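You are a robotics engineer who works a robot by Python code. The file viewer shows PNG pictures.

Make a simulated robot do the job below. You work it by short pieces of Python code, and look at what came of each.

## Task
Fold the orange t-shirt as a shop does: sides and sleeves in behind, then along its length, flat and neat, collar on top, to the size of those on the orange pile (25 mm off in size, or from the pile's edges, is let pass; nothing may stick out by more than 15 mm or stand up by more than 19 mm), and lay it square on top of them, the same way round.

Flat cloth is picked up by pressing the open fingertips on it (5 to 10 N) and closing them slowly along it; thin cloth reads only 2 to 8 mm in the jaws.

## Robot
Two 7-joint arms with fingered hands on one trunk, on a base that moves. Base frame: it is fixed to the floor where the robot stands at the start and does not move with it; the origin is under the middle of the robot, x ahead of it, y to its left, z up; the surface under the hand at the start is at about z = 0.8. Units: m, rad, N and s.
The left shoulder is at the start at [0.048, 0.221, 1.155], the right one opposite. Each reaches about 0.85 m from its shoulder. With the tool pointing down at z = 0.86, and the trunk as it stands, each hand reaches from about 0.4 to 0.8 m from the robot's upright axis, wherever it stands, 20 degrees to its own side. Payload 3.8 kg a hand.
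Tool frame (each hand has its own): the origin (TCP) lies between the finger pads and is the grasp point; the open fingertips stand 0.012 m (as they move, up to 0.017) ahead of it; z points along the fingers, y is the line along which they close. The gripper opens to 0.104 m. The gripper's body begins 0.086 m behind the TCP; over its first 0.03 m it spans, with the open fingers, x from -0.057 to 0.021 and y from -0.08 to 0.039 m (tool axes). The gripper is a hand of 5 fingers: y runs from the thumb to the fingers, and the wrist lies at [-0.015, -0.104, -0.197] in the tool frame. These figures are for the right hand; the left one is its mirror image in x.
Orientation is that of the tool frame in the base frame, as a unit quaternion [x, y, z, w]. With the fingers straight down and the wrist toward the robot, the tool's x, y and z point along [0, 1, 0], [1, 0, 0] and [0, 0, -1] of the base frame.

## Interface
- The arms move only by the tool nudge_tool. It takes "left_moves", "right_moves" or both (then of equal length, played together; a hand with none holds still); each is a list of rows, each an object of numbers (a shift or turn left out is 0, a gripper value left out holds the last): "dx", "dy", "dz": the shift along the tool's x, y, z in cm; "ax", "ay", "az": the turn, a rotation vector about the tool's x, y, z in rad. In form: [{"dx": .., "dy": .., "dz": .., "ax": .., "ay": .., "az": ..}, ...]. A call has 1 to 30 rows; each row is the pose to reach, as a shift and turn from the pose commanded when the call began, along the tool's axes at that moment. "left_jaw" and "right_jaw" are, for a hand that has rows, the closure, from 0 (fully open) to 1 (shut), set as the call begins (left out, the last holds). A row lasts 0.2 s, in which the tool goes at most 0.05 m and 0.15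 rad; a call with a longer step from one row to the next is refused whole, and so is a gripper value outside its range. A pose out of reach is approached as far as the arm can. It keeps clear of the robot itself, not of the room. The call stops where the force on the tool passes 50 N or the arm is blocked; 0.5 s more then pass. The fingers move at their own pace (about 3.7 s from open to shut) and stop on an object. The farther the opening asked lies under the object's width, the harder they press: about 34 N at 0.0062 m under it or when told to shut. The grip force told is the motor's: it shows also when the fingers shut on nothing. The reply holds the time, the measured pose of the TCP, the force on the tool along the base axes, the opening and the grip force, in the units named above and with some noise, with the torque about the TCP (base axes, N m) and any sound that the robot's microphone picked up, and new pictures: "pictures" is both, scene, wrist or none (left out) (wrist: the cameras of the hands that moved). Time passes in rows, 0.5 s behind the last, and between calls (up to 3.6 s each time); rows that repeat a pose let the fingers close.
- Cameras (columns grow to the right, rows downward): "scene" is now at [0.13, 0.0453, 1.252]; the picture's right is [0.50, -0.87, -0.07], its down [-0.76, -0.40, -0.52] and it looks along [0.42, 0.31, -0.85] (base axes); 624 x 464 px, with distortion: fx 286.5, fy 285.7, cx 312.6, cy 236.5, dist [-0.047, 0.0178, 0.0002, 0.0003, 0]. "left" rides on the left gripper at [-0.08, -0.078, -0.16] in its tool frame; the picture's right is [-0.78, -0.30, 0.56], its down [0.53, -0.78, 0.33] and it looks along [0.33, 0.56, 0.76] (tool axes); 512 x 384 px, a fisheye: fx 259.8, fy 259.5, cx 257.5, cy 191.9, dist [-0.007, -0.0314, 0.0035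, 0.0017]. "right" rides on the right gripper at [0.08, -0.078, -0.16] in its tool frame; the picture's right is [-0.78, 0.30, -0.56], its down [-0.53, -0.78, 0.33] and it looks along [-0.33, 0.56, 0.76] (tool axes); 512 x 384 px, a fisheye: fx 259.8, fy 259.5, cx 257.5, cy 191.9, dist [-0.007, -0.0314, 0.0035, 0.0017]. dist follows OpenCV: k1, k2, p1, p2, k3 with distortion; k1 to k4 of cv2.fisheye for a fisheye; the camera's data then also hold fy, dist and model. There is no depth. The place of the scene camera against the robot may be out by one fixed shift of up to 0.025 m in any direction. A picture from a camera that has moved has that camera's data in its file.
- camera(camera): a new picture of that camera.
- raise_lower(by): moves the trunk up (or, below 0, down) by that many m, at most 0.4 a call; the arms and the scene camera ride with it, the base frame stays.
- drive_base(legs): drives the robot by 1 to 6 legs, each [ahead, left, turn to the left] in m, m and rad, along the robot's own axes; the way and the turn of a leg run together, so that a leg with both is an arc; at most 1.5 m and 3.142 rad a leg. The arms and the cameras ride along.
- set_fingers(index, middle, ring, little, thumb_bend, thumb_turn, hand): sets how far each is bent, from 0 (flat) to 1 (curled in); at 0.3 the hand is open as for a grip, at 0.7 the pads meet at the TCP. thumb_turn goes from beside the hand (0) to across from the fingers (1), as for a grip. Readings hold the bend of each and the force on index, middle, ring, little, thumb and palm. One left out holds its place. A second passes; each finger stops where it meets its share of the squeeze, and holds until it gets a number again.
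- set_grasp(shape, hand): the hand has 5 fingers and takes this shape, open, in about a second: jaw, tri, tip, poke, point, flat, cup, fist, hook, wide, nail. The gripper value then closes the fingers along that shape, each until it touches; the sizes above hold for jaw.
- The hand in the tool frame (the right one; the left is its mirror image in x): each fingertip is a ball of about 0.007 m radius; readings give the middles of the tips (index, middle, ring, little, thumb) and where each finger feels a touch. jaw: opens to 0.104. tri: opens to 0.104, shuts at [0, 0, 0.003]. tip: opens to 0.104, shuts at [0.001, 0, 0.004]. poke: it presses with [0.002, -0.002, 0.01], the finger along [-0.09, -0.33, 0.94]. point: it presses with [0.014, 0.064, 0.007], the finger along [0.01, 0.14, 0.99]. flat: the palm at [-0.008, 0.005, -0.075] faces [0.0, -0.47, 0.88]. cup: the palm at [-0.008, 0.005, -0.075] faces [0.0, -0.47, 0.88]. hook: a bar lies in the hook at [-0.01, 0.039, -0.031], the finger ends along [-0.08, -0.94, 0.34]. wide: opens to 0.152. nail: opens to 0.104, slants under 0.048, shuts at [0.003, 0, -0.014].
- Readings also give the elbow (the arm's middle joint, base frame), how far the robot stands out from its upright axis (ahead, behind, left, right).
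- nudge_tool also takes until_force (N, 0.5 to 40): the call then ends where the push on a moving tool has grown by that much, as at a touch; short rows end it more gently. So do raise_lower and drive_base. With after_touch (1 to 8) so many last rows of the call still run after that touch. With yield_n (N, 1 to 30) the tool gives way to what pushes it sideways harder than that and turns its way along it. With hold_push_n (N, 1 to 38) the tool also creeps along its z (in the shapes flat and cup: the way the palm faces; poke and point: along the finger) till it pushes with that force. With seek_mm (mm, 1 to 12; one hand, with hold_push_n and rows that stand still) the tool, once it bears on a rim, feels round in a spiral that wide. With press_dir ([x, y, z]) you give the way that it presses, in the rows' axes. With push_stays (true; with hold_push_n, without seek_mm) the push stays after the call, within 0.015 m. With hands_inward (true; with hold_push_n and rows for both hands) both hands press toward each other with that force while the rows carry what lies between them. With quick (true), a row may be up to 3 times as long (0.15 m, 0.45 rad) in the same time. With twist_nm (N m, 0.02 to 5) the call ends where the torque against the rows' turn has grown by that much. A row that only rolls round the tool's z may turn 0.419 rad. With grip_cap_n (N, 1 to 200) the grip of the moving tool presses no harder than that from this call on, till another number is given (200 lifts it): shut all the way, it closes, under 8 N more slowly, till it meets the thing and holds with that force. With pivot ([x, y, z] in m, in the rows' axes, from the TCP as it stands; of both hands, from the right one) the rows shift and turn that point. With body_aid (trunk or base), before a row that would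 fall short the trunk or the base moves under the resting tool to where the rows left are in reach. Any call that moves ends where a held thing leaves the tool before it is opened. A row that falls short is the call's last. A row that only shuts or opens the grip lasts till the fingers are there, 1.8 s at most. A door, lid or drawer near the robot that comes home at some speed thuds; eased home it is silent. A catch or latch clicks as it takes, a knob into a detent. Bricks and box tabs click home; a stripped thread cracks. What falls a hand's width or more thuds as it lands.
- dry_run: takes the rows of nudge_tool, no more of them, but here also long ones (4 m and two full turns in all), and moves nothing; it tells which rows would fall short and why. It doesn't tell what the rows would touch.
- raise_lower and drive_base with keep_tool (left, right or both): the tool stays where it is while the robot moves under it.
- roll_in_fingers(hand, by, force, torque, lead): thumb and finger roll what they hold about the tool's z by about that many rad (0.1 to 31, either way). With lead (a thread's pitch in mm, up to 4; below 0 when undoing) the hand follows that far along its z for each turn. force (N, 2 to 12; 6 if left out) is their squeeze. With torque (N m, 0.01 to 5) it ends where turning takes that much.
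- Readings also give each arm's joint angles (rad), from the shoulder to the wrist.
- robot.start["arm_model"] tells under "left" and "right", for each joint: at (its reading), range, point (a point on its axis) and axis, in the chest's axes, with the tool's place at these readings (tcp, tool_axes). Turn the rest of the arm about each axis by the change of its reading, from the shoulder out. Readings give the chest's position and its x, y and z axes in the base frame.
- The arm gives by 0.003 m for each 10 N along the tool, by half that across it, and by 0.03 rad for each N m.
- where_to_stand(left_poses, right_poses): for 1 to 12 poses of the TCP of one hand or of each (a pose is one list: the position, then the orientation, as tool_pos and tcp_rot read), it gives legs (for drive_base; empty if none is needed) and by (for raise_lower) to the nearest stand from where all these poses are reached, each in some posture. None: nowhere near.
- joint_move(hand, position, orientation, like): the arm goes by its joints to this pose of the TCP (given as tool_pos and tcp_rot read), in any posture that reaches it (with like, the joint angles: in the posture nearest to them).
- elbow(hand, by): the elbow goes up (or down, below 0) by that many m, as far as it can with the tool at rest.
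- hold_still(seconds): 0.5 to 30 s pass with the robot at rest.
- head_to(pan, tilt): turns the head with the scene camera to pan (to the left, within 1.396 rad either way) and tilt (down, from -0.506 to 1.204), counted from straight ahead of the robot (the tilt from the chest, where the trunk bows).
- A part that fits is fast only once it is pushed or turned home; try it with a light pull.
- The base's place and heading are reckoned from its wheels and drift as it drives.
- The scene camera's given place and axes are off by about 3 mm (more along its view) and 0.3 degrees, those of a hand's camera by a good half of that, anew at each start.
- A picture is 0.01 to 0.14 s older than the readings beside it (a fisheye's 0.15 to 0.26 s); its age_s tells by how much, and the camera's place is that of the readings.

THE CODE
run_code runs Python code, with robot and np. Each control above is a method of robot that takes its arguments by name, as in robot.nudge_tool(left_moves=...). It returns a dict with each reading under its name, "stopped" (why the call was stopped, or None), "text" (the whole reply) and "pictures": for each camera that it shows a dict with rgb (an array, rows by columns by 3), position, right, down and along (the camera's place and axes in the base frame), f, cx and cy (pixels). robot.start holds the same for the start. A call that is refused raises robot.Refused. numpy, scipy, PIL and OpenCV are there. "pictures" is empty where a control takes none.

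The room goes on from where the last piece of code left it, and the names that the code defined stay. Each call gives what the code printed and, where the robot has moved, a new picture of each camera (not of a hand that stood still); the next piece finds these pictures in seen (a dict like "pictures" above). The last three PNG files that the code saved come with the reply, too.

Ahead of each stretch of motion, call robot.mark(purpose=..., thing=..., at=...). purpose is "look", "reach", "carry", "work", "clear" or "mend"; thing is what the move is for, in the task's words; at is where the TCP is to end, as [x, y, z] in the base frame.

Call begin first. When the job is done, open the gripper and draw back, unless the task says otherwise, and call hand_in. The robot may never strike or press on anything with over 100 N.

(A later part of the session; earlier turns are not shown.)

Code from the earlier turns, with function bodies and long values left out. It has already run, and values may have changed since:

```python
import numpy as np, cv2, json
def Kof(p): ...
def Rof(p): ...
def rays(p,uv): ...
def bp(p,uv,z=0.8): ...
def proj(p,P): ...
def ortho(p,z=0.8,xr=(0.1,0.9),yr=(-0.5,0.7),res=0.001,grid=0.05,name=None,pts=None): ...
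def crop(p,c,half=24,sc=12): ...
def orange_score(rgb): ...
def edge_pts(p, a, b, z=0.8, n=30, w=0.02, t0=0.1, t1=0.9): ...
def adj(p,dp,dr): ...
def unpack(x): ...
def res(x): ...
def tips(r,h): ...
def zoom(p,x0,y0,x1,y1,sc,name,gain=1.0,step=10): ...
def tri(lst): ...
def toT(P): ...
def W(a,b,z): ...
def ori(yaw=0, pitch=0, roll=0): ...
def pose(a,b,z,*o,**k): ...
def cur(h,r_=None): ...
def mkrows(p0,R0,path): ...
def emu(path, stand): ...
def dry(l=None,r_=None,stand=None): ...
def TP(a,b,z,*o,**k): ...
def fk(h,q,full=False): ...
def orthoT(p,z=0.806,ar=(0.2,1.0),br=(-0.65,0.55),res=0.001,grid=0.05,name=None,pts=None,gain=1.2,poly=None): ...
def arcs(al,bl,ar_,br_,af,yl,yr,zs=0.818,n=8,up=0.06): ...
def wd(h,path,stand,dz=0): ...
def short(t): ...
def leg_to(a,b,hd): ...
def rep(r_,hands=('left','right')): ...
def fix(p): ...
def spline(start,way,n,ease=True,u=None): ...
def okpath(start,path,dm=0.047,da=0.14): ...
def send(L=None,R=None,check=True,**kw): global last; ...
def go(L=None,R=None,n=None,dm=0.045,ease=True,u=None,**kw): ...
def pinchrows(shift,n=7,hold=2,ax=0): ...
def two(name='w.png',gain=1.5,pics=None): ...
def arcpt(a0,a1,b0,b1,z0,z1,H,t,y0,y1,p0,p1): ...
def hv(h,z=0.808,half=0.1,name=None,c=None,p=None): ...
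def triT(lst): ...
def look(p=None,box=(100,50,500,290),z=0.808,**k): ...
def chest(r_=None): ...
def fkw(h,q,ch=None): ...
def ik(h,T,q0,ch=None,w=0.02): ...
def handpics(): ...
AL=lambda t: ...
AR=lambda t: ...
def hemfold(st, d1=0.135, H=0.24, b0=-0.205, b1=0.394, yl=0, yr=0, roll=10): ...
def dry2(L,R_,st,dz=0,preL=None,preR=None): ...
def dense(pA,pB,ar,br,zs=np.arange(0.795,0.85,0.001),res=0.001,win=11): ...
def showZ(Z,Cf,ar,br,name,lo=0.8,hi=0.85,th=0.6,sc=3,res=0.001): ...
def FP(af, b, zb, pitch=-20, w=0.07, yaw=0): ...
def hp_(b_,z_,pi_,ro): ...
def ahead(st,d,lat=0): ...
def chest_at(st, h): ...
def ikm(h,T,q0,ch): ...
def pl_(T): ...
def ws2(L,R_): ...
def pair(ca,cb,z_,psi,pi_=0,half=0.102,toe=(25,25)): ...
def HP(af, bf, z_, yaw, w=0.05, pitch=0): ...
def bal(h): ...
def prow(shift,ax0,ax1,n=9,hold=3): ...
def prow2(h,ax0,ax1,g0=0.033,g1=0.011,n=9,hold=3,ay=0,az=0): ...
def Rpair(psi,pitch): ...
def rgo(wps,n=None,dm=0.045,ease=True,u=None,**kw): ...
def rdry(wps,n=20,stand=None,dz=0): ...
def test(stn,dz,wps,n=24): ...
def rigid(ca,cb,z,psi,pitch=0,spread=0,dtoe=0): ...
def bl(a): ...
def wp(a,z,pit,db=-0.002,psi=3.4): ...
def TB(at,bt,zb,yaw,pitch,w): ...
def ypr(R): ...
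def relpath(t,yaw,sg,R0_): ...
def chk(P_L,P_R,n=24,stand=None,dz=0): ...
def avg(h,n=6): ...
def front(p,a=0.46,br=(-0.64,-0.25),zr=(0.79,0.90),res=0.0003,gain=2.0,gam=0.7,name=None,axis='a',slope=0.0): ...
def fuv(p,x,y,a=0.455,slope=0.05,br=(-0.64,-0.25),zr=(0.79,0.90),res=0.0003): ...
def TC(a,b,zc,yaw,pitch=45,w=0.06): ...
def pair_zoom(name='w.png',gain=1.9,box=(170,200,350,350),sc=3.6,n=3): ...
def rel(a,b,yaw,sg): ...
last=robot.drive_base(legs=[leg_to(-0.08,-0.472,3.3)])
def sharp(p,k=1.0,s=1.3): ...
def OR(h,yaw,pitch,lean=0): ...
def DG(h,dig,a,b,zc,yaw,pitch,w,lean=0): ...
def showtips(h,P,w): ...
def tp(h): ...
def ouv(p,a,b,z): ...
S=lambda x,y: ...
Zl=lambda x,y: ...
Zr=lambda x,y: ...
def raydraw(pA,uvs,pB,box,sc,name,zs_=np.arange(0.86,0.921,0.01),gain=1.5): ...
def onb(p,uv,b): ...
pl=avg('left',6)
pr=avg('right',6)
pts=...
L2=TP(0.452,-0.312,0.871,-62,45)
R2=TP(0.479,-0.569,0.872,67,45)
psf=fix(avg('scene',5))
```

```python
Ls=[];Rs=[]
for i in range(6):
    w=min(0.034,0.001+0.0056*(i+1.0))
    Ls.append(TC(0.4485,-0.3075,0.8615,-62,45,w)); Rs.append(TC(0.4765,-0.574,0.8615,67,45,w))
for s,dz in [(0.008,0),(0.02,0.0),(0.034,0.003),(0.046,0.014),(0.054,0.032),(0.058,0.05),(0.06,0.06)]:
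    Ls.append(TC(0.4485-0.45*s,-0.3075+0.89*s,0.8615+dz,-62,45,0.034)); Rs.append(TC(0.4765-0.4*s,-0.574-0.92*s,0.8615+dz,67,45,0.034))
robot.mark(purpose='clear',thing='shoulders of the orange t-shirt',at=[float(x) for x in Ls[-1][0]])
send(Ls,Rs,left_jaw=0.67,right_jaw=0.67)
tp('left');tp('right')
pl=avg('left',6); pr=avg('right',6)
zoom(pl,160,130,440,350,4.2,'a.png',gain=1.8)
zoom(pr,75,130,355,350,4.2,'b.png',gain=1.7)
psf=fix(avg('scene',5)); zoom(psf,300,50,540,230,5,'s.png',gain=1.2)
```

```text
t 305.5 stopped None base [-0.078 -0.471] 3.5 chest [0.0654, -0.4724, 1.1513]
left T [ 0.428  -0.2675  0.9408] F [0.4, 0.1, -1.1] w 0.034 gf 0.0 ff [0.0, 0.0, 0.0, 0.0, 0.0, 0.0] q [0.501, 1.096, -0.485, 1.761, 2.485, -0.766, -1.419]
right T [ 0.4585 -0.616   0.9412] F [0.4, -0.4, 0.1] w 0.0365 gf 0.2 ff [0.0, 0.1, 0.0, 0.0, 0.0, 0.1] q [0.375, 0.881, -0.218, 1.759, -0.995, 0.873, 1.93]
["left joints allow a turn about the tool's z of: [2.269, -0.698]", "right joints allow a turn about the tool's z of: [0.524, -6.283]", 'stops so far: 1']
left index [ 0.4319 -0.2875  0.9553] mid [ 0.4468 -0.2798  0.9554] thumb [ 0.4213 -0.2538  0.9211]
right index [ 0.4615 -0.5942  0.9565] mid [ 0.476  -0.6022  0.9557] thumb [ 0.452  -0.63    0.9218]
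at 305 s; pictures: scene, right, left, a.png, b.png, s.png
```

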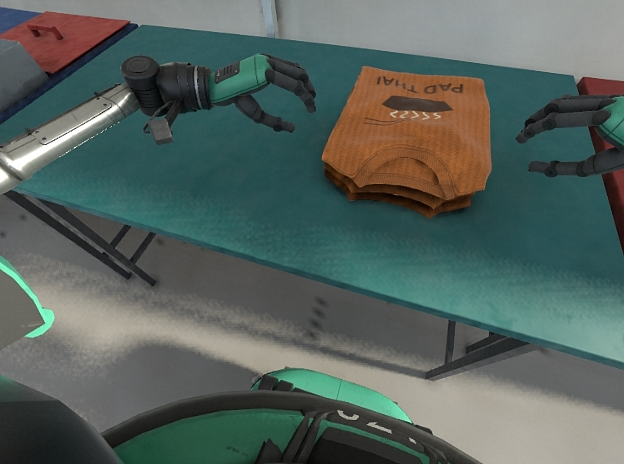

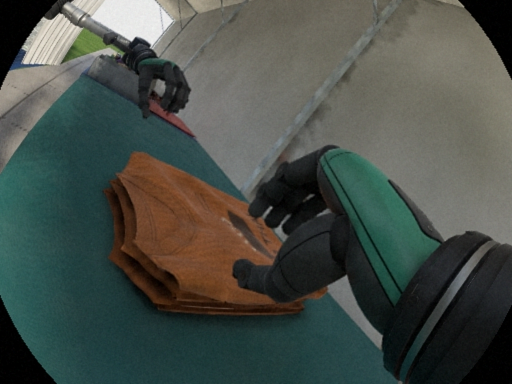

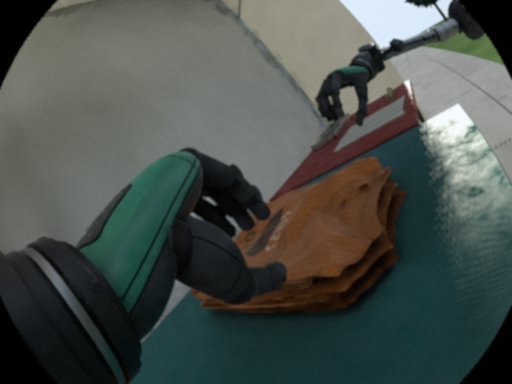

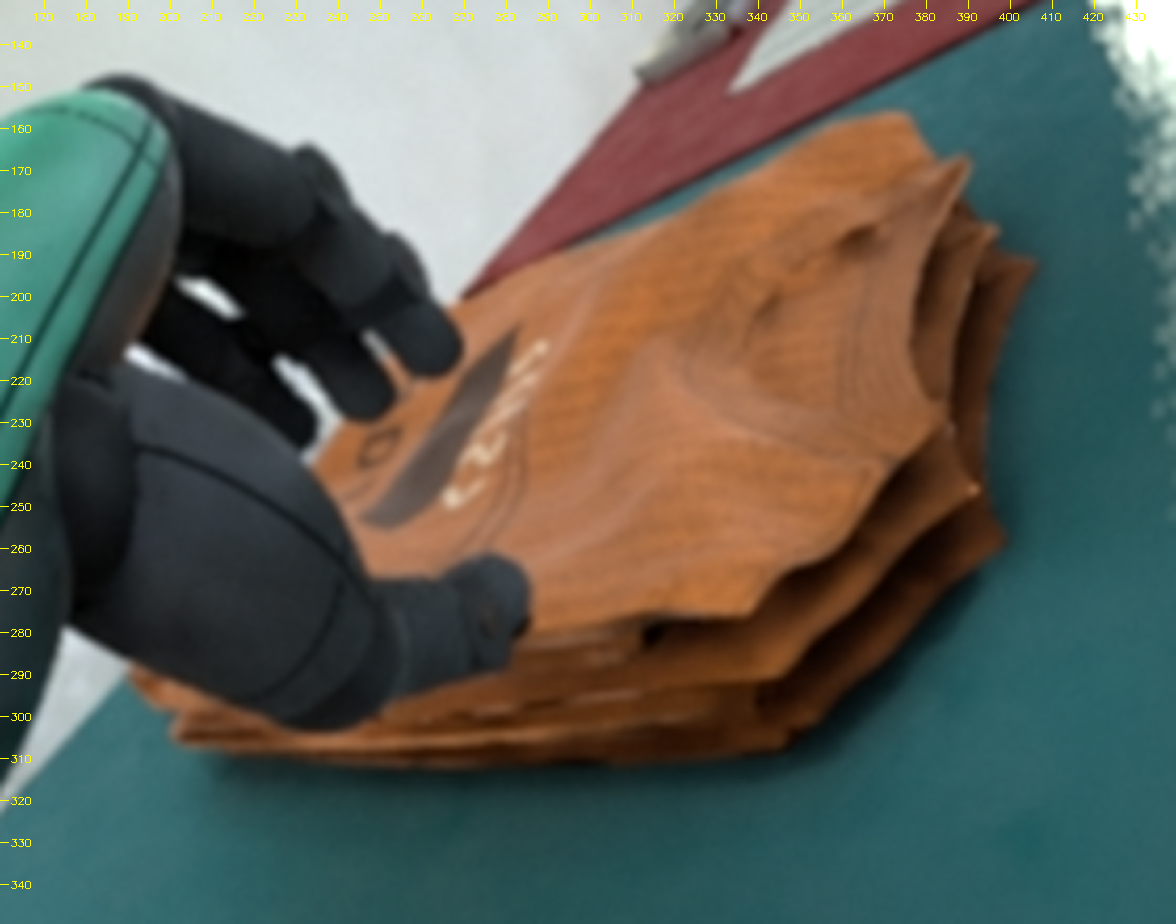

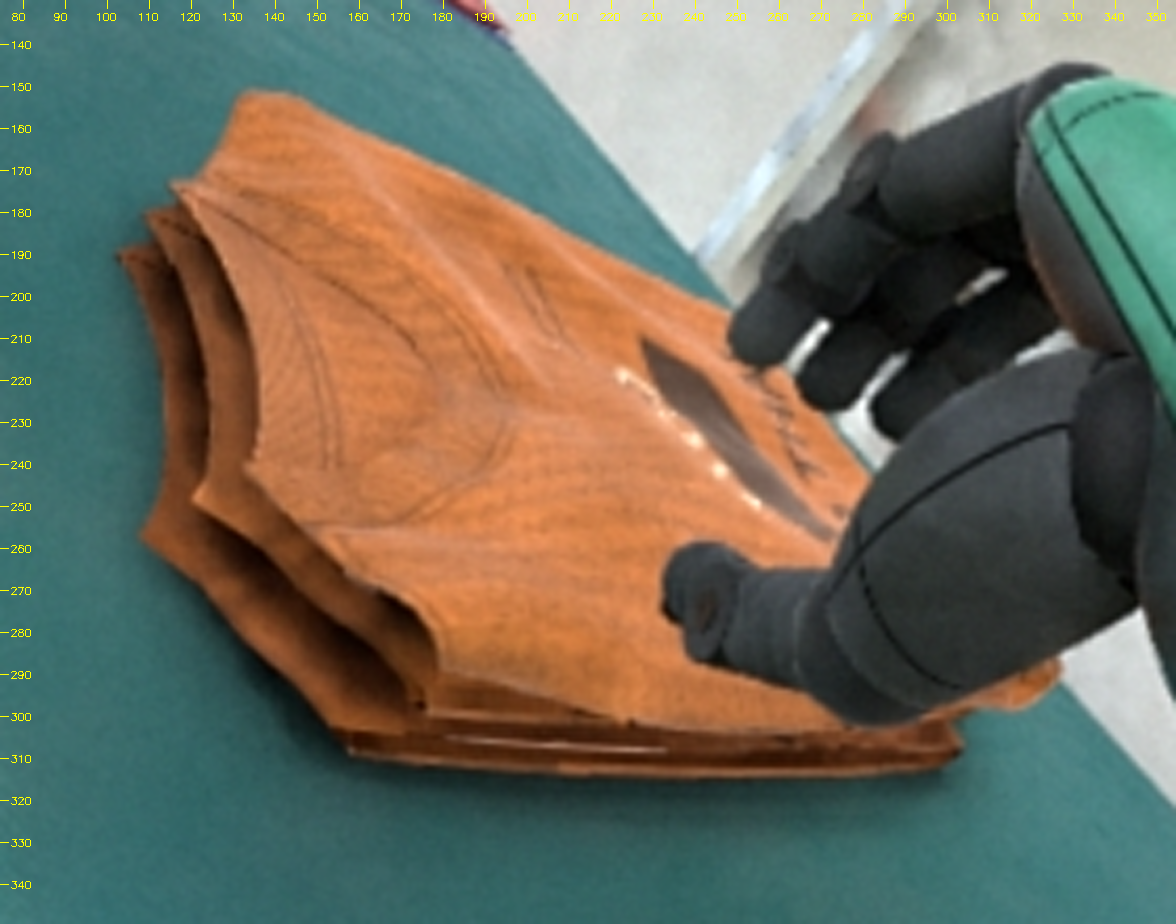

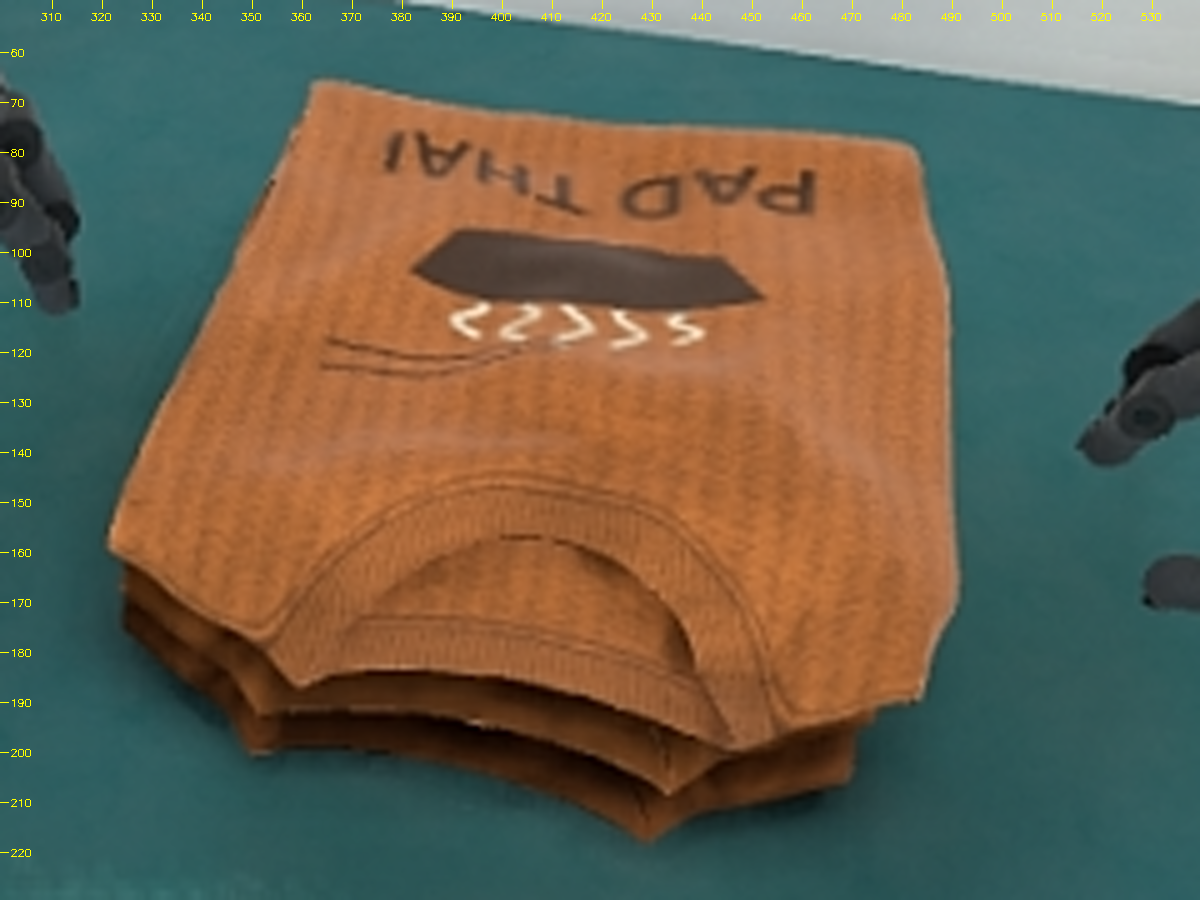

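```python
pts={
'Lcorner':[(pl,(337.5,276)),(pr,(132,151.5)),(psf,(321.5,159))],
'Ltip':[(pl,(385.5,229)),(pr,(115,173.5)),(psf,(359.5,187))],
'Rtip':[(pl,(390,167)),(pr,(133,241)),(psf,(446,199))],
'Rcorner':[(pl,(375,156.5)),(pr,(178,279)),(psf,(484,189))],
'pileLtip':[(pl,(392.5,246)),(pr,(109.5,180.5)),(psf,(352.5,192))],
'pileRtip':[(pl,(397,184)),(pr,(120.5,248)),(psf,(433.5,208))],
'pileLc':[(pl,(345.5,290.5)),(psf,(324,166))],
'pileRc':[(pr,(172,292)),(psf,(474.5,193))],
'bowlL':[(pl,(246,252.5)),(pr,(227.5,210)),(psf,(382,103.5))],
'bowlR':[(pl,(283,206.5)),(pr,(272,258)),(psf,(453,109))],
'farL':[(pl,(190.5,289.5)),(psf,(362.5,66))],
'farR':[(pr,(327,288)),(psf,(483,79))],
}
for k,v in pts.items(): print(k,triT(v))
zs=np.arange(0.835,0.90,0.001)
ar=(0.38,0.80); br=(-0.62,-0.26)
Z,Cf=dense(pl,psf,ar,br,zs=zs,win=13); showZ(Z,Cf,ar,br,'a.png',lo=0.835,hi=0.895,th=0.5,sc=3)
Z2,Cf2=dense(pr,psf,ar,br,zs=zs,win=13); showZ(Z2,Cf2,ar,br,'b.png',lo=0.835,hi=0.895,th=0.5,sc=3)
orthoT(psf,z=0.855,ar=(0.36,0.84),br=(-0.64,-0.24),res=0.0005,grid=0.02,name='c.png',gain=1.2)
```

```text
Lcorner (array([ 0.4271, -0.3044,  0.8621]), [0.0026, 0.0025, 0.0003])
Ltip (array([ 0.4004, -0.3842,  0.8451]), [0.002, 0.0029, 0.0013])
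Rtip (array([ 0.4138, -0.5311,  0.8517]), [0.0023, 0.002, 0.0018])
Rcorner (array([ 0.447 , -0.5845,  0.8621]), [0.0014, 0.0016, 0.0007])
pileLtip (array([ 0.3993, -0.3738,  0.8269]), [0.0034, 0.0032, 0.0002])
pileRtip (array([ 0.4115, -0.5179,  0.8264]), [0.0011, 0.0017, 0.001])
pileLc (array([ 0.4324, -0.3068,  0.8374]), [0.0023, 0.0023])
pileRc (array([ 0.4577, -0.5782,  0.8376]), [0.0002, 0.0002])
bowlL (array([ 0.6252, -0.3711,  0.8686]), [0.0058, 0.0017, 0.0048])
bowlR (array([ 0.6377, -0.512 ,  0.8731]), [0.0012, 0.0024, 0.0013])
farL (array([ 0.7502, -0.2943,  0.8672]), [0.0014, 0.0014])
farR (array([ 0.7706, -0.5633,  0.8725]), [0.0005, 0.0005])
at 305 s; pictures: a.png, b.png, c.png
```

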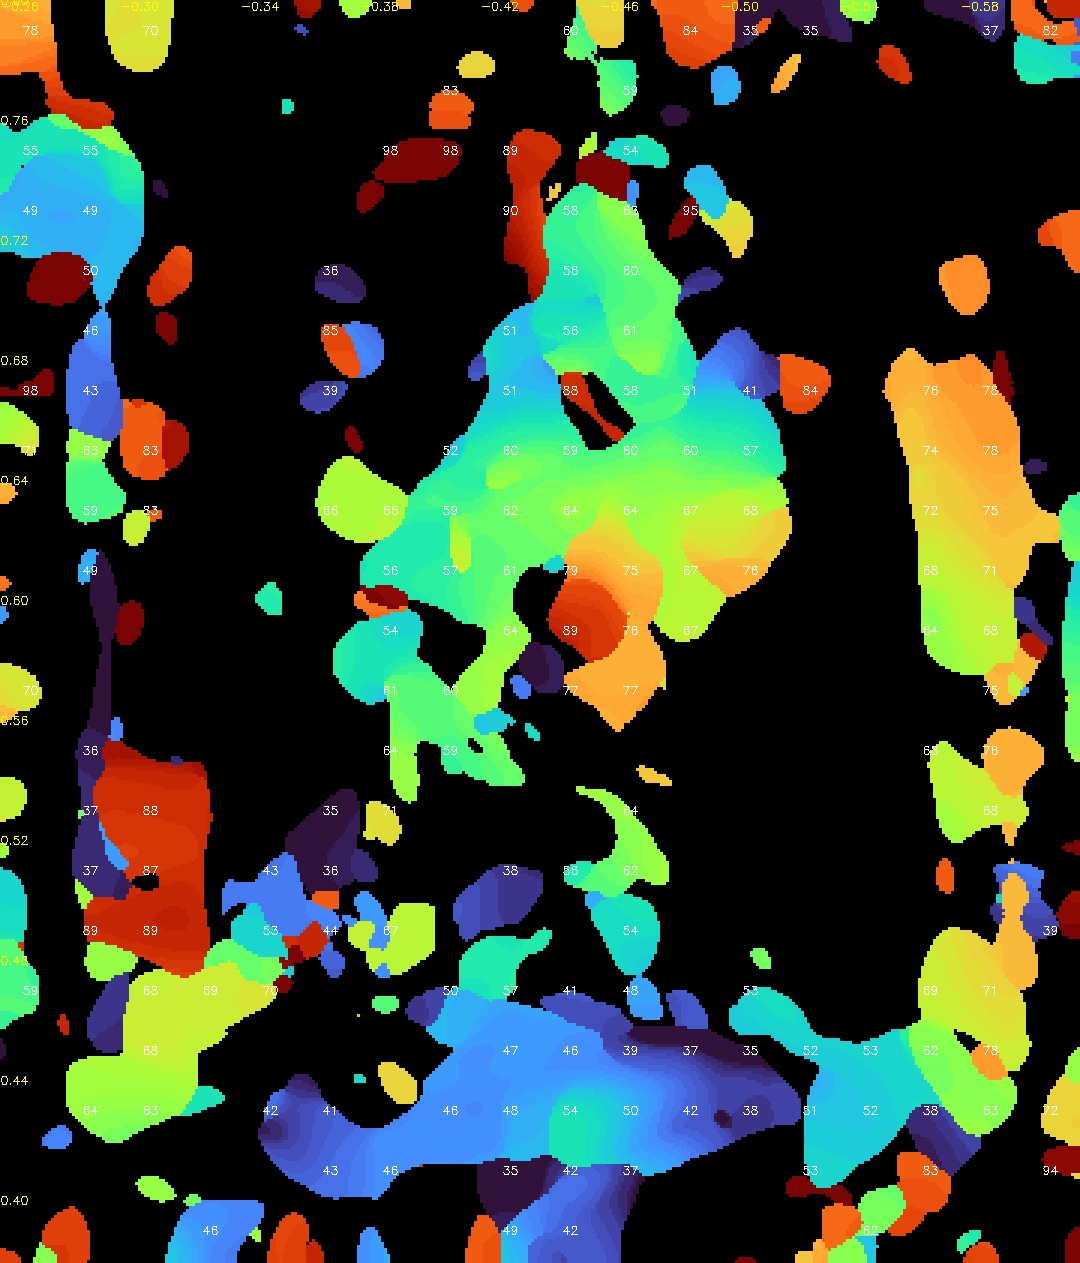

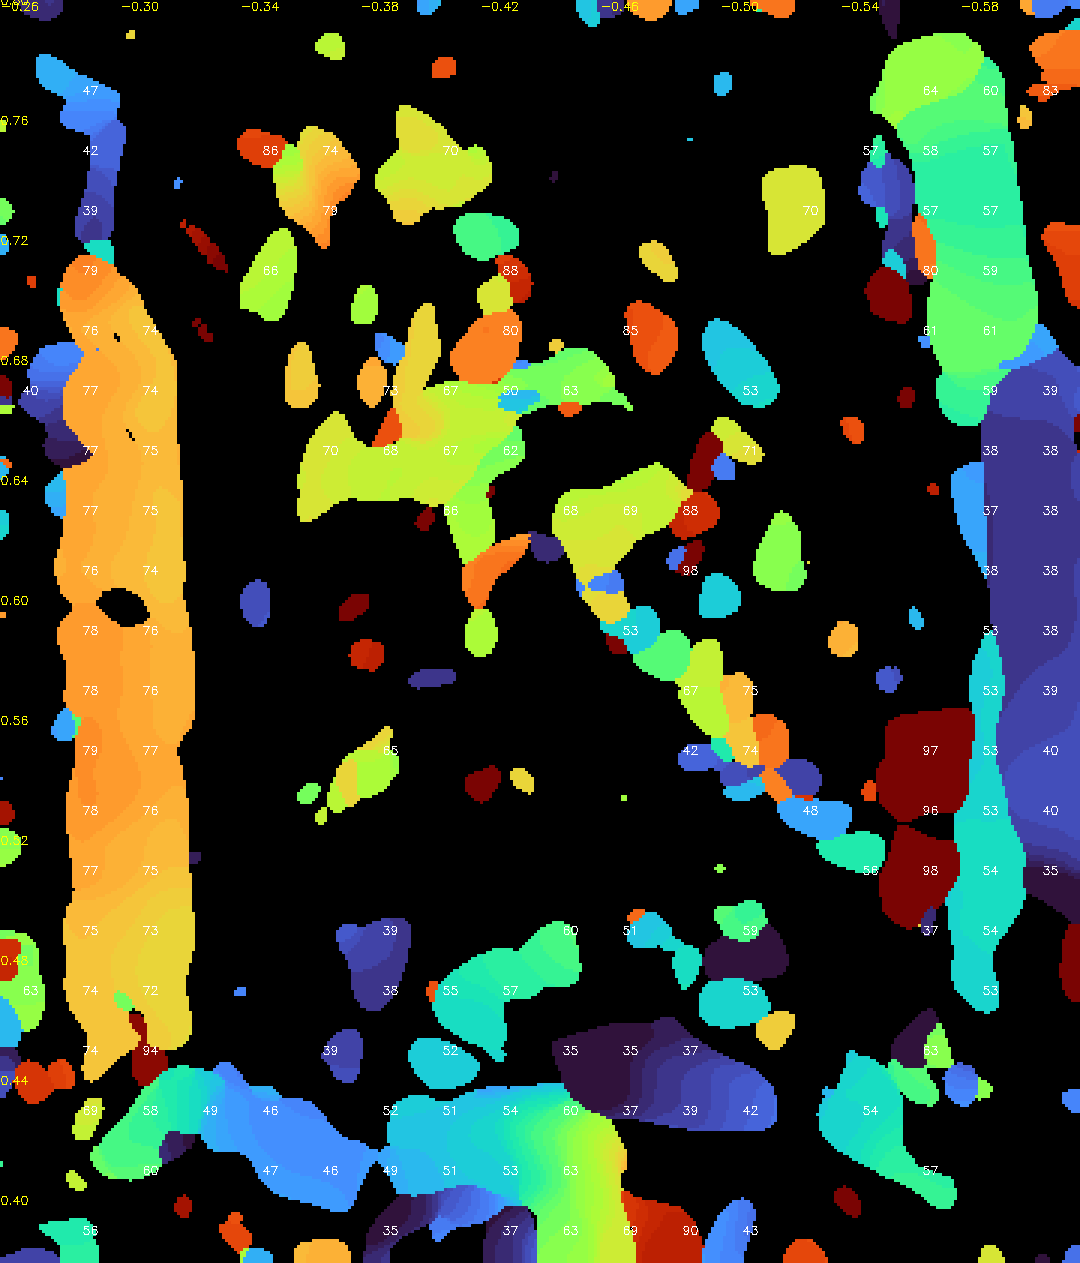

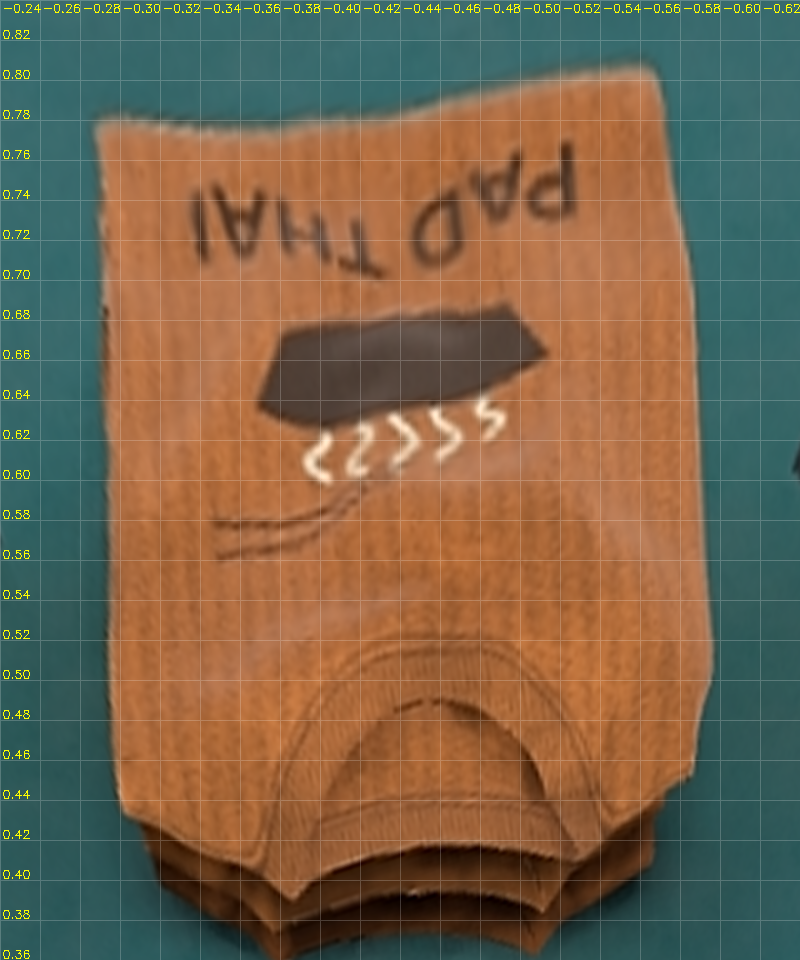

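```python
zoom(pr,150,255,340,325,7,'a.png',gain=2.2)
zoom(pl,185,255,375,325,7,'b.png',gain=2.4)
print('rcam',toT(pr['position']),pr['position'][2],'lcam',toT(pl['position']),pl['position'][2],'scene',toT(psf['position']),psf['position'][2])
# silhouette of the shirt in the scene picture
rgb=psf['rgb']; d=(rgb[...,0]-rgb[...,1])
def edge_row(y,x0,x1):
    r=d[y,x0:x1]; mid=0.5*(np.percentile(r,10)+np.percentile(r,90))
    s=np.where((r[:-1]-mid)*(r[1:]-mid)<=0)[0]
    i=s[len(s)//2]; return x0+i+(mid-r[i])/(r[i+1]-r[i])
for y in range(85,190,10):
    x=edge_row(y,475,505); print('R',y,round(x,1),[np.round(toT(np.array(bp(psf,(x,y),z)).reshape(-1)[:3]),4) for z in (0.853,0.862)])
for y in range(70,160,10):
    xc=int(362-(y-66)*41/93); x=edge_row(y,xc-14,xc+12); print('L',y,round(x,1),[np.round(toT(np.array(bp(psf,(x,y),z)).reshape(-1)[:3]),4) for z in (0.855,0.865)])
```

```text
rcam [ 0.3179 -0.7371] 0.9999 lcam [ 0.2784 -0.1556] 0.9996 scene [ 0.058  -0.4405] 1.2288974723993913
R 85 484.0 [array([ 0.7831, -0.573 ]), array([ 0.7657, -0.5698])]
R 95 485.8 [array([ 0.7432, -0.5784]), array([ 0.7268, -0.5751])]
R 105 488.8 [array([ 0.7067, -0.5859]), array([ 0.6912, -0.5825])]
R 115 489.6 [array([ 0.6711, -0.5888]), array([ 0.6564, -0.5853])]
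R 125 489.5 [array([ 0.6369, -0.5898]), array([ 0.6231, -0.5862])]
R 135 489.5 [array([ 0.6048, -0.5909]), array([ 0.5918, -0.5873])]
R 145 489.8 [array([ 0.5747, -0.5924]), array([ 0.5623, -0.5888])]
R 155 490.4 [array([ 0.5464, -0.5945]), array([ 0.5347, -0.5908])]
R 165 491.1 [array([ 0.5197, -0.5967]), array([ 0.5087, -0.593 ])]
R 175 488.2 [array([ 0.4923, -0.5928]), array([ 0.4819, -0.5892])]
R 185 484.8 [array([ 0.466 , -0.5883]), array([ 0.4562, -0.5847])]
L 70 361.1 [array([ 0.7573, -0.2899]), array([ 0.7386, -0.2939])]
L 80 356.3 [array([ 0.7108, -0.2908]), array([ 0.6933, -0.2948])]
L 90 351.2 [array([ 0.6672, -0.2912]), array([ 0.6509, -0.2951])]
L 100 346.6 [array([ 0.6268, -0.2925]), array([ 0.6116, -0.2964])]
L 110 342.3 [array([ 0.5891, -0.2942]), array([ 0.5749, -0.2981])]
L 120 337.5 [array([ 0.5534, -0.2948]), array([ 0.5402, -0.2987])]
L 130 331.9 [array([ 0.5194, -0.294 ]), array([ 0.507 , -0.2979])]
L 140 327.3 [array([ 0.4878, -0.2949]), array([ 0.4763, -0.2988])]
L 150 323.2 [array([ 0.4584, -0.2968]), array([ 0.4477, -0.3007])]
at 305 s; pictures: a.png, b.png
```

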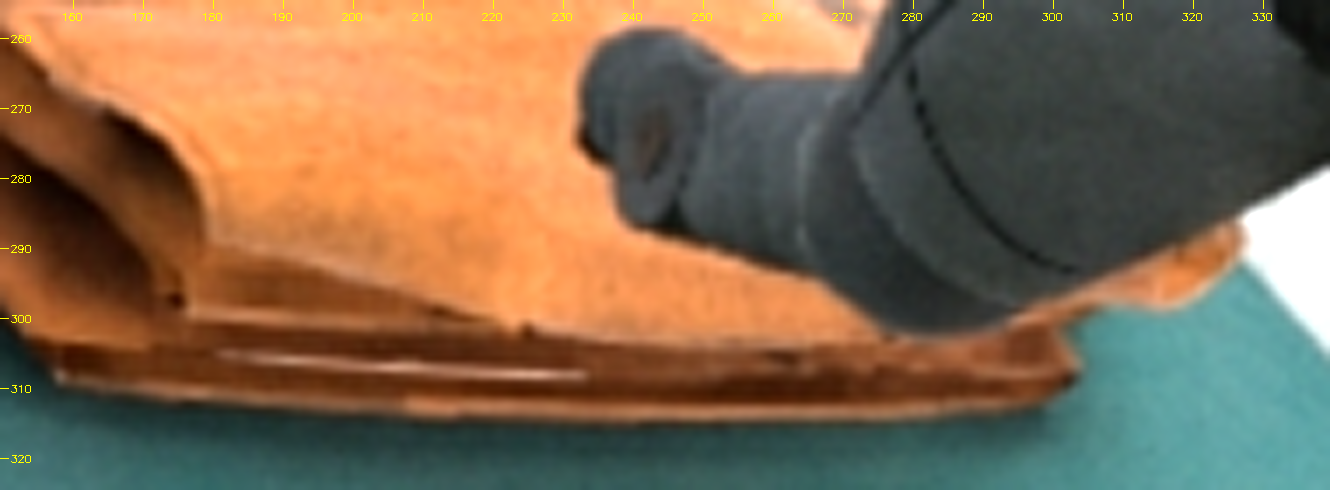

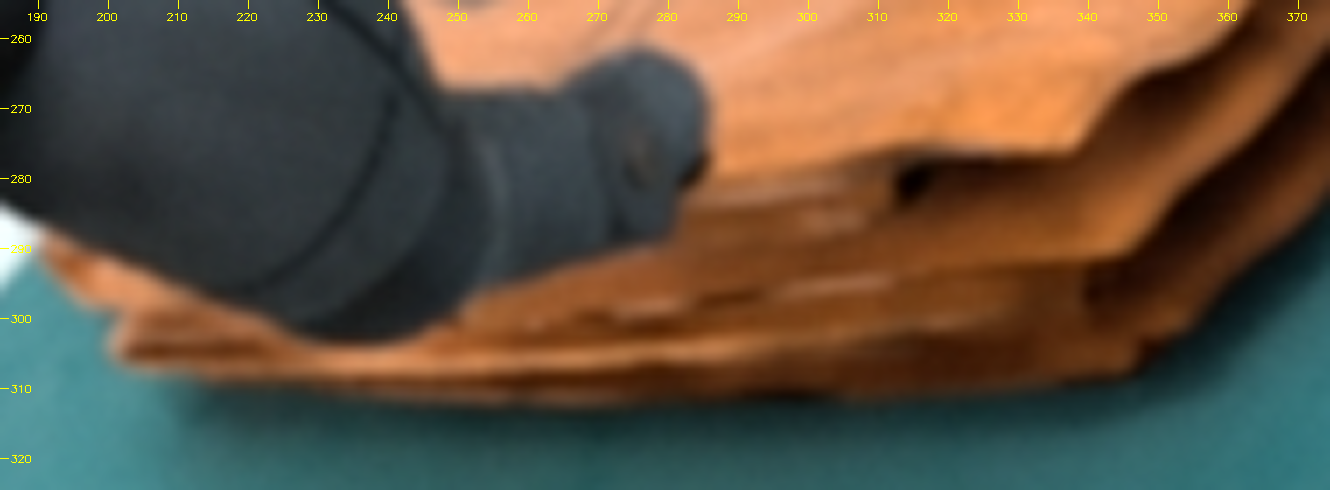

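```python
B=lambda p,uv,z: np.round(toT(np.array(bp(p,uv,z)).reshape(-1)[:3]),4)
print('right, lower shirt bottom'); 
for uv in [(158,309.5),(180,312),(210,314),(240,314.7),(270,314.3),(297,312.5),(303.5,308)]: print(uv,B(pr,uv,0.806),B(pr,uv,0.811))
print('right, upper shirt edge');
for uv in [(176.5,300),(200,301),(220,301.5)]: print(uv,B(pr,uv,0.825),B(pr,uv,0.830))
print('right, fold lower silhouette')
for uv in [(179,289),(200,295),(222,301.3),(245,304),(270,303.5),(295,301),(316,298.5)]: print(uv,B(pr,uv,0.845),B(pr,uv,0.85),B(pr,uv,0.855))
print('left lower bottom')
for uv in [(345,308.5),(320,311),(280,312.5),(240,311.5),(212,309)]: print(uv,B(pl,uv,0.806),B(pl,uv,0.811))
print('left upper shirt edge')
for uv in [(338,299.5),(300,303.5),(260,307),(230,308),(202,306.5)]: print(uv,B(pl,uv,0.825),B(pl,uv,0.83))
print('left fold lower silhouette')
for uv in [(337,276.5),(315,276.5),(300,278.5),(286,280)]: print(uv,B(pl,uv,0.86),B(pl,uv,0.865))
print('left under fold')
for uv in [(310,286),(282,289),(250,298)]: print(uv,B(pl,uv,0.846),B(pl,uv,0.85))
```

```text
right, lower shirt bottom
(158, 309.5) [ 0.4572 -0.5778] [ 0.4536 -0.5819]
(180, 312) [ 0.4859 -0.5772] [ 0.4816 -0.5813]
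(210, 314) [ 0.531  -0.5755] [ 0.5255 -0.5797]
(240, 314.7) [ 0.5861 -0.5733] [ 0.5792 -0.5775]
(270, 314.3) [ 0.6567 -0.5704] [ 0.648  -0.5747]
(297, 312.5) [ 0.7437 -0.5657] [ 0.7327 -0.5701]
(303.5, 308) [ 0.7817 -0.5533] [ 0.7698 -0.5581]
right, upper shirt edge
(176.5, 300) [ 0.4709 -0.5766] [ 0.4665 -0.5812]
(200, 301) [ 0.5042 -0.5729] [ 0.4989 -0.5776]
(220, 301.5) [ 0.5369 -0.5695] [ 0.5306 -0.5743]
right, fold lower silhouette
(179, 289) [ 0.4617 -0.5794] [ 0.457  -0.5845] [ 0.4524 -0.5896]
(200, 295) [ 0.4868 -0.5829] [ 0.4813 -0.5879] [ 0.4759 -0.5929]
(222, 301.3) [ 0.5151 -0.588 ] [ 0.5088 -0.5928] [ 0.5024 -0.5976]
(245, 304) [ 0.5521 -0.5885] [ 0.5445 -0.5933] [ 0.5369 -0.5981]
(270, 303.5) [ 0.6051 -0.584 ] [ 0.5958 -0.5889] [ 0.5866 -0.5938]
(295, 301) [ 0.6786 -0.5748] [ 0.667  -0.5801] [ 0.6553 -0.5853]
(316, 298.5) [ 0.7648 -0.5645] [ 0.7504 -0.5701] [ 0.7359 -0.5757]
left lower bottom
(345, 308.5) [ 0.4475 -0.3064] [ 0.4431 -0.3025]
(320, 311) [ 0.4828 -0.3043] [ 0.4775 -0.3005]
(280, 312.5) [ 0.5524 -0.3018] [ 0.5453 -0.2981]
(240, 311.5) [ 0.65   -0.2996] [ 0.6404 -0.2958]
(212, 309) [ 0.7511 -0.2989] [ 0.7389 -0.2952]
left upper shirt edge
(338, 299.5) [ 0.4455 -0.3046] [ 0.4407 -0.3003]
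(300, 303.5) [ 0.5002 -0.3019] [ 0.4938 -0.2977]
(260, 307) [ 0.5735 -0.296 ] [ 0.565 -0.292]
(230, 308) [ 0.6487 -0.2909] [ 0.6381 -0.287 ]
(202, 306.5) [ 0.7521 -0.288 ] [ 0.7385 -0.2842]
left fold lower silhouette
(337, 276.5) [ 0.4259 -0.3039] [ 0.4206 -0.2986]
(315, 276.5) [ 0.4563 -0.3087] [ 0.4499 -0.3032]
(300, 278.5) [ 0.478  -0.3088] [ 0.4708 -0.3033]
(286, 280) [ 0.5007 -0.3091] [ 0.4927 -0.3036]
left under fold
(310, 286) [ 0.4736 -0.3095] [ 0.4685 -0.3054]
(282, 289) [ 0.5192 -0.3087] [ 0.5129 -0.3047]
(250, 298) [ 0.5738 -0.2947] [ 0.5661 -0.2911]
at 305 s; pictures: none, as the robot has not moved
```

```python
wp=[TC(0.52,-0.632,0.885,72,45,0.06),TC(0.566,-0.618,0.840,75,45,0.06),TC(0.572,-0.600,0.834,75,45,0.06),TC(0.575,-0.586,0.834,75,45,0.06)]
showtips('right',wp[-1],0.06)
a={'right_moves':mkrows(*cur('right'),spline(cur('right'),wp,14,True,None))}
t=robot.dry_run(**a)['text']; print(t[:200])
if 'every row is in reach' in t:
    robot.mark(purpose='reach',thing='right side fold of the orange t-shirt',at=[float(x) for x in wp[-1][0]])
    go(None,wp,n=14,right_jaw=0.42)
    tp('right')
    pr=avg('right',5); zoom(pr,130,170,350,350,5,'a.png',gain=1.7)
    psf=fix(avg('scene',4)); zoom(psf,400,60,560,220,6,'s.png',gain=1.2)
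```

```text
i [ 0.5831 -0.5325  0.8863]  m [ 0.5995 -0.5369  0.8863]  r [ 0.6152 -0.5441  0.8892]  t [ 0.575 -0.586  0.834]  wrist [ 0.5407 -0.7719  0.9284]  cam [ 0.4605 -0.7043  0.9206]
every row is in reach
right fingertips at the last pose, as now bent (base frame): [[0.704, -0.365, 0.878], [0.721, -0.366, 0.877], [0.737, -0.367, 0.88], [0.753, -0.374, 0.89], [0.711, -0.401, 0.843]
t 308.7 stopped None base [-0.078 -0.471] 3.5 chest [0.0654, -0.4723, 1.1513]
right T [ 0.581  -0.5616  0.862 ] F [0.5, -0.5, -0.1] w 0.0577 gf 0.1 ff [0.1, 0.0, 0.0, 0.1, 0.1, 0.0] q [0.984, 0.4, -0.501, 0.742, -1.056, 1.23, 1.524]
["right joints allow a turn about the tool's z of: [0.873, -0.175]", 'stops so far: 1']
right index [ 0.5833 -0.5321  0.8848] mid [ 0.5992 -0.5375  0.8859] thumb [ 0.5748 -0.5856  0.8331]
at 309 s; pictures: scene, right, a.png, s.png
```

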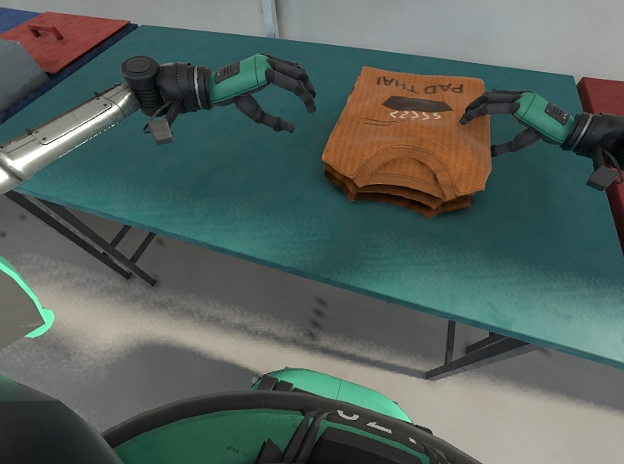

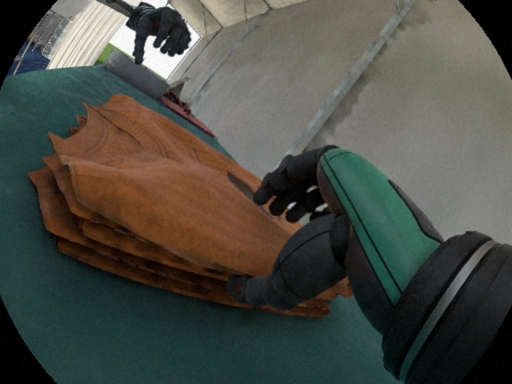

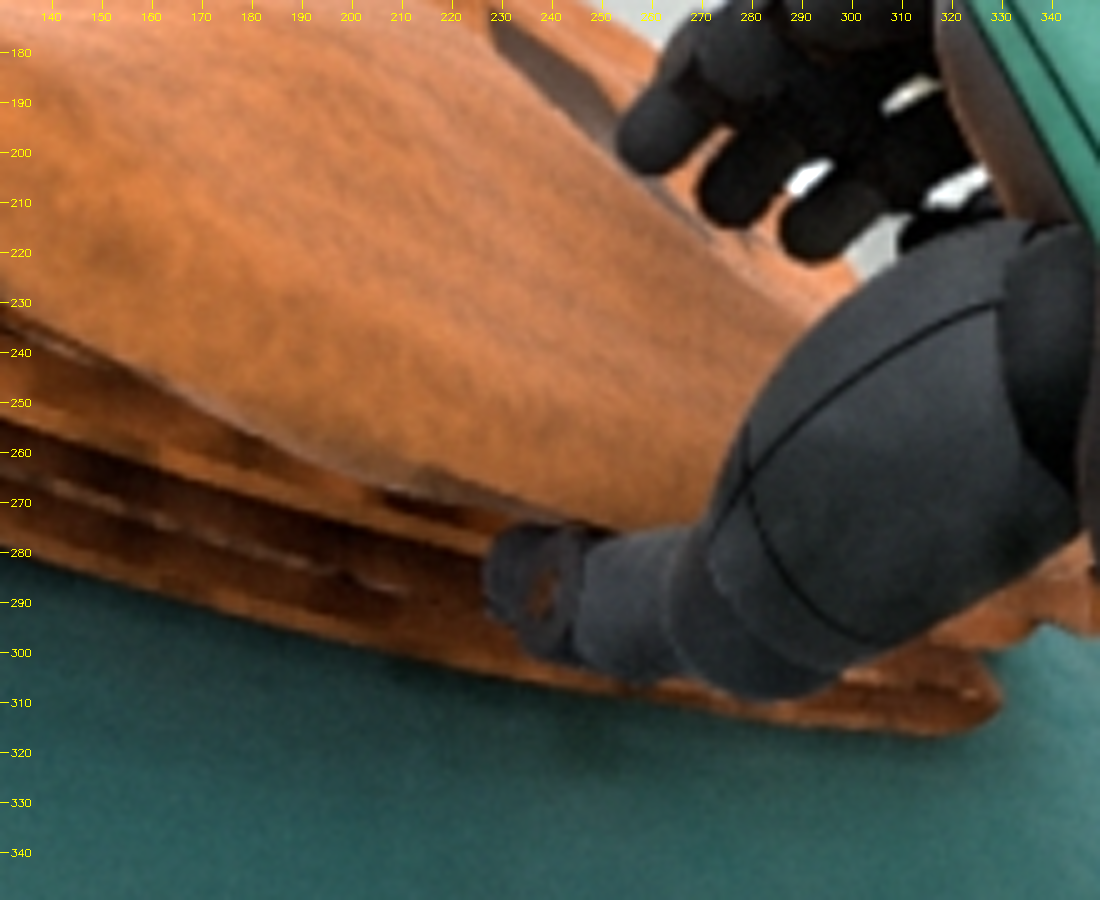

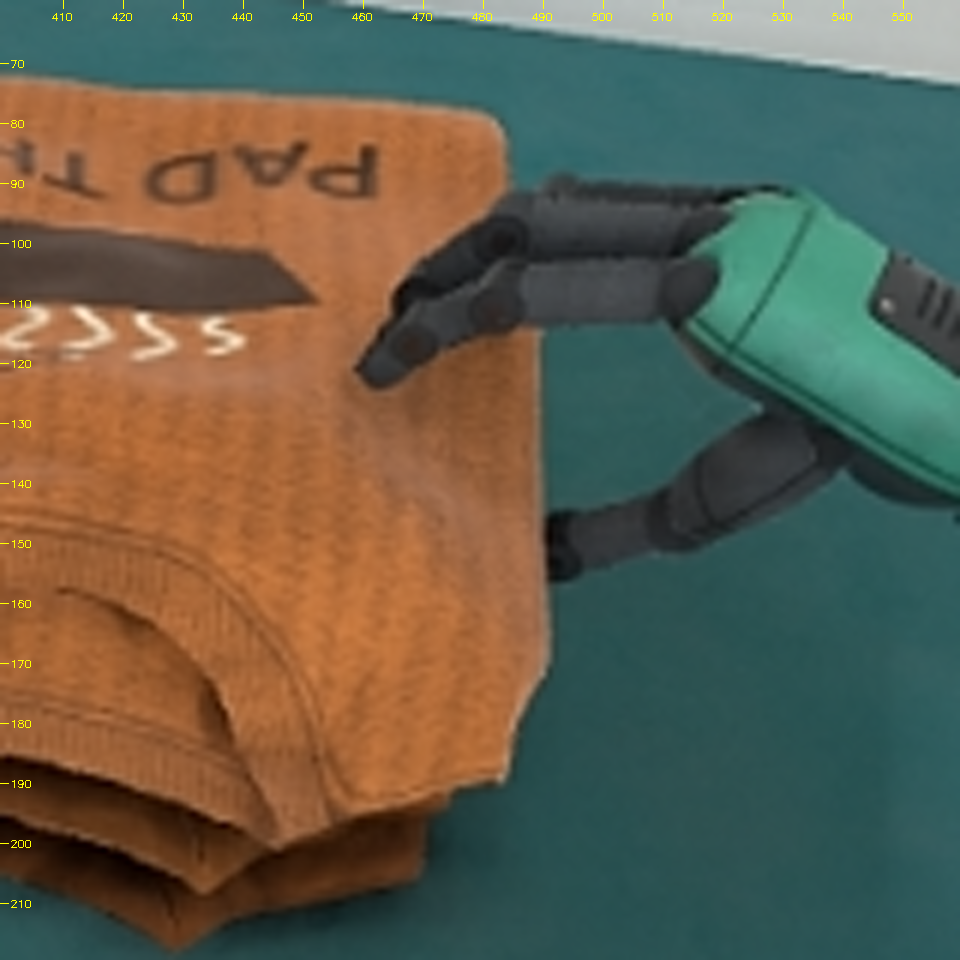

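```python
for uv in [(205,165),(220,171),(235,186),(255,204),(275,222),(290,234)]:
    print(uv,[onb(pr,uv,b) for b in (-0.50,-0.53,-0.55)])
zoom(pr,20,80,330,300,4,'a.png',gain=1.7)
T=tips(last,'right'); print(proj(psf,T[4]),proj(psf,T[0]),proj(pr,T[4]))
for uv in [(190,260),(210,267),(230,272),(250,275)]: print(uv,[onb(pr,uv,b) for b in (-0.586,-0.592)])
```

```text
(205, 165) [array([ 0.5396, -0.5   ,  0.8807]), array([ 0.5278, -0.53  ,  0.8867]), array([ 0.5199, -0.55  ,  0.8907])]
(220, 171) [array([ 0.5544, -0.5   ,  0.8831]), array([ 0.5403, -0.53  ,  0.8887]), array([ 0.531 , -0.55  ,  0.8924])]
(235, 186) [array([ 0.5754, -0.5   ,  0.8785]), array([ 0.5582, -0.53  ,  0.8848]), array([ 0.5468, -0.55  ,  0.889 ])]
(255, 204) [array([ 0.6055, -0.5   ,  0.8732]), array([ 0.5838, -0.53  ,  0.8803]), array([ 0.5694, -0.55  ,  0.885 ])]
(275, 222) [array([ 0.6406, -0.5   ,  0.867 ]), array([ 0.6137, -0.53  ,  0.875 ]), array([ 0.5958, -0.55  ,  0.8804])]
(290, 234) [array([ 0.6701, -0.5   ,  0.8631]), array([ 0.6388, -0.53  ,  0.8717]), array([ 0.618 , -0.55  ,  0.8774])]
[[481.3625 152.19  ]] [[464.1076 121.5575]] [[234.7525 288.7058]]
(190, 260) [array([ 0.5311, -0.586 ,  0.8443]), array([ 0.5274, -0.592 ,  0.8482])]
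(210, 267) [array([ 0.5458, -0.586 ,  0.8444]), array([ 0.5414, -0.592 ,  0.8483])]
(230, 272) [array([ 0.561 , -0.586 ,  0.8457]), array([ 0.5558, -0.592 ,  0.8496])]
(250, 275) [array([ 0.5767, -0.586 ,  0.8485]), array([ 0.5707, -0.592 ,  0.8522])]
at 309 s; pictures: a.png
```

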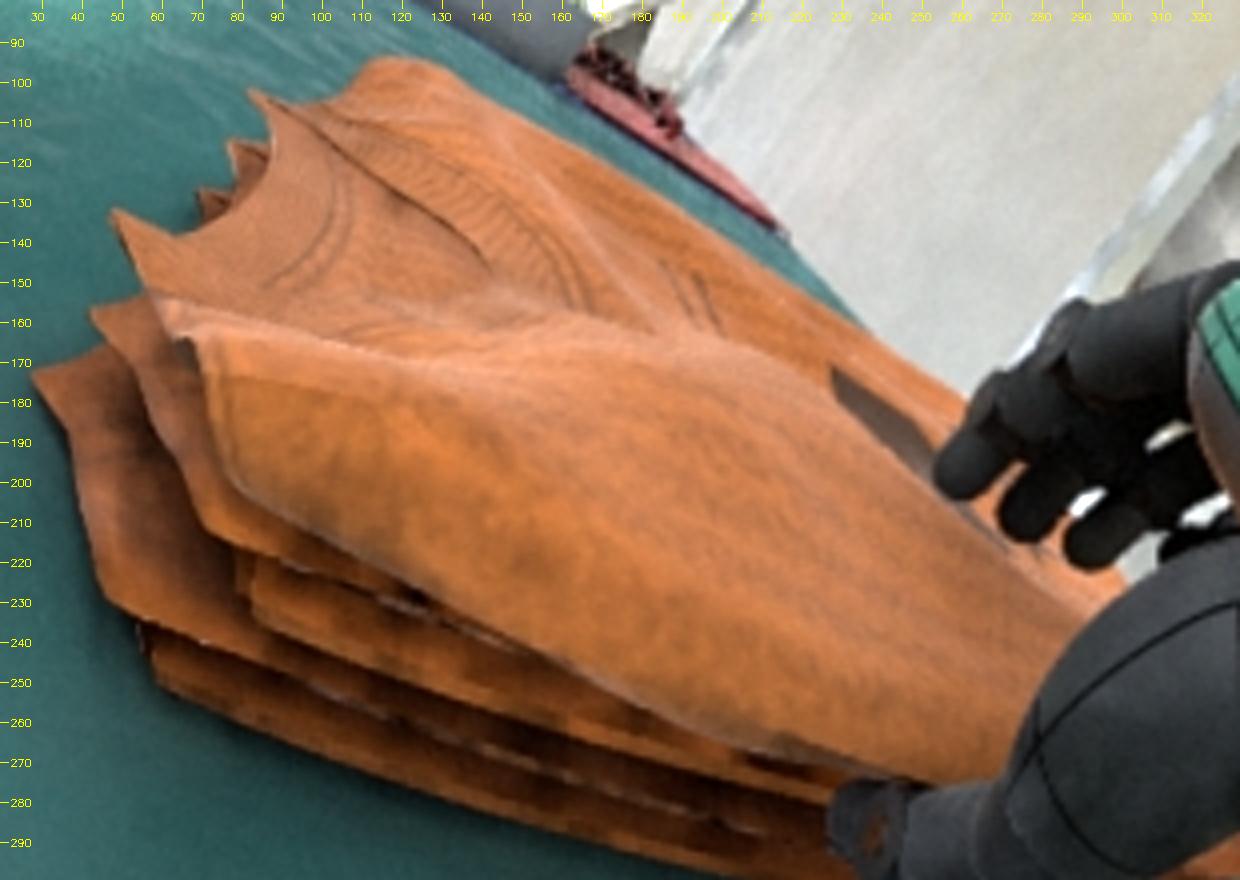

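```python
w0=last['right_gripper_width']
path=[(-0.582,0.836),(-0.580,0.843),(-0.577,0.850),(-0.576,0.856),(-0.576,0.861),(-0.576,0.863)]+[(-0.576,0.864)]*6
Rs=[TC(0.576,b,z,75,45,max(0.003,w0-0.0056*(i+1.2))) for i,(b,z) in enumerate(path)]
robot.mark(purpose='work',thing='right side fold of the orange t-shirt',at=[float(x) for x in Rs[-1][0]])
send(None,Rs,right_jaw=1.0)
tp('right'); print(last['right_fingertips'])
pr=avg('right',5); zoom(pr,40,90,350,330,4,'a.png',gain=1.7)
psf=fix(avg('scene',4)); zoom(psf,300,50,560,230,4.6,'s.png',gain=1.2)
```

```text
t 311.5 stopped None base [-0.078 -0.471] 3.5 chest [0.0654, -0.4722, 1.1513]
right T [ 0.5771 -0.5717  0.8726] F [0.4, 0.0, 0.0] w 0.0 gf 3.8 ff [0.0, 0.1, 0.1, 0.0, 0.0, 0.0] q [0.962, 0.443, -0.496, 0.819, -1.049, 1.225, 1.555]
["right joints allow a turn about the tool's z of: [0.873, -0.349]", 'stops so far: 1']
right index [ 0.5721 -0.5631  0.8726] mid [ 0.5904 -0.5676  0.8735] thumb [ 0.5755 -0.5771  0.8595]
[[0.007, 0.005, 0.0049], [-0.0118, 0.0057, 0.0046], [-0.0292, 0.0025, 0.0011], [-0.0423, 0.0018, -0.0122], [0.0003, -0.0133, 0.0052]]
at 312 s; pictures: scene, right, a.png, s.png
```

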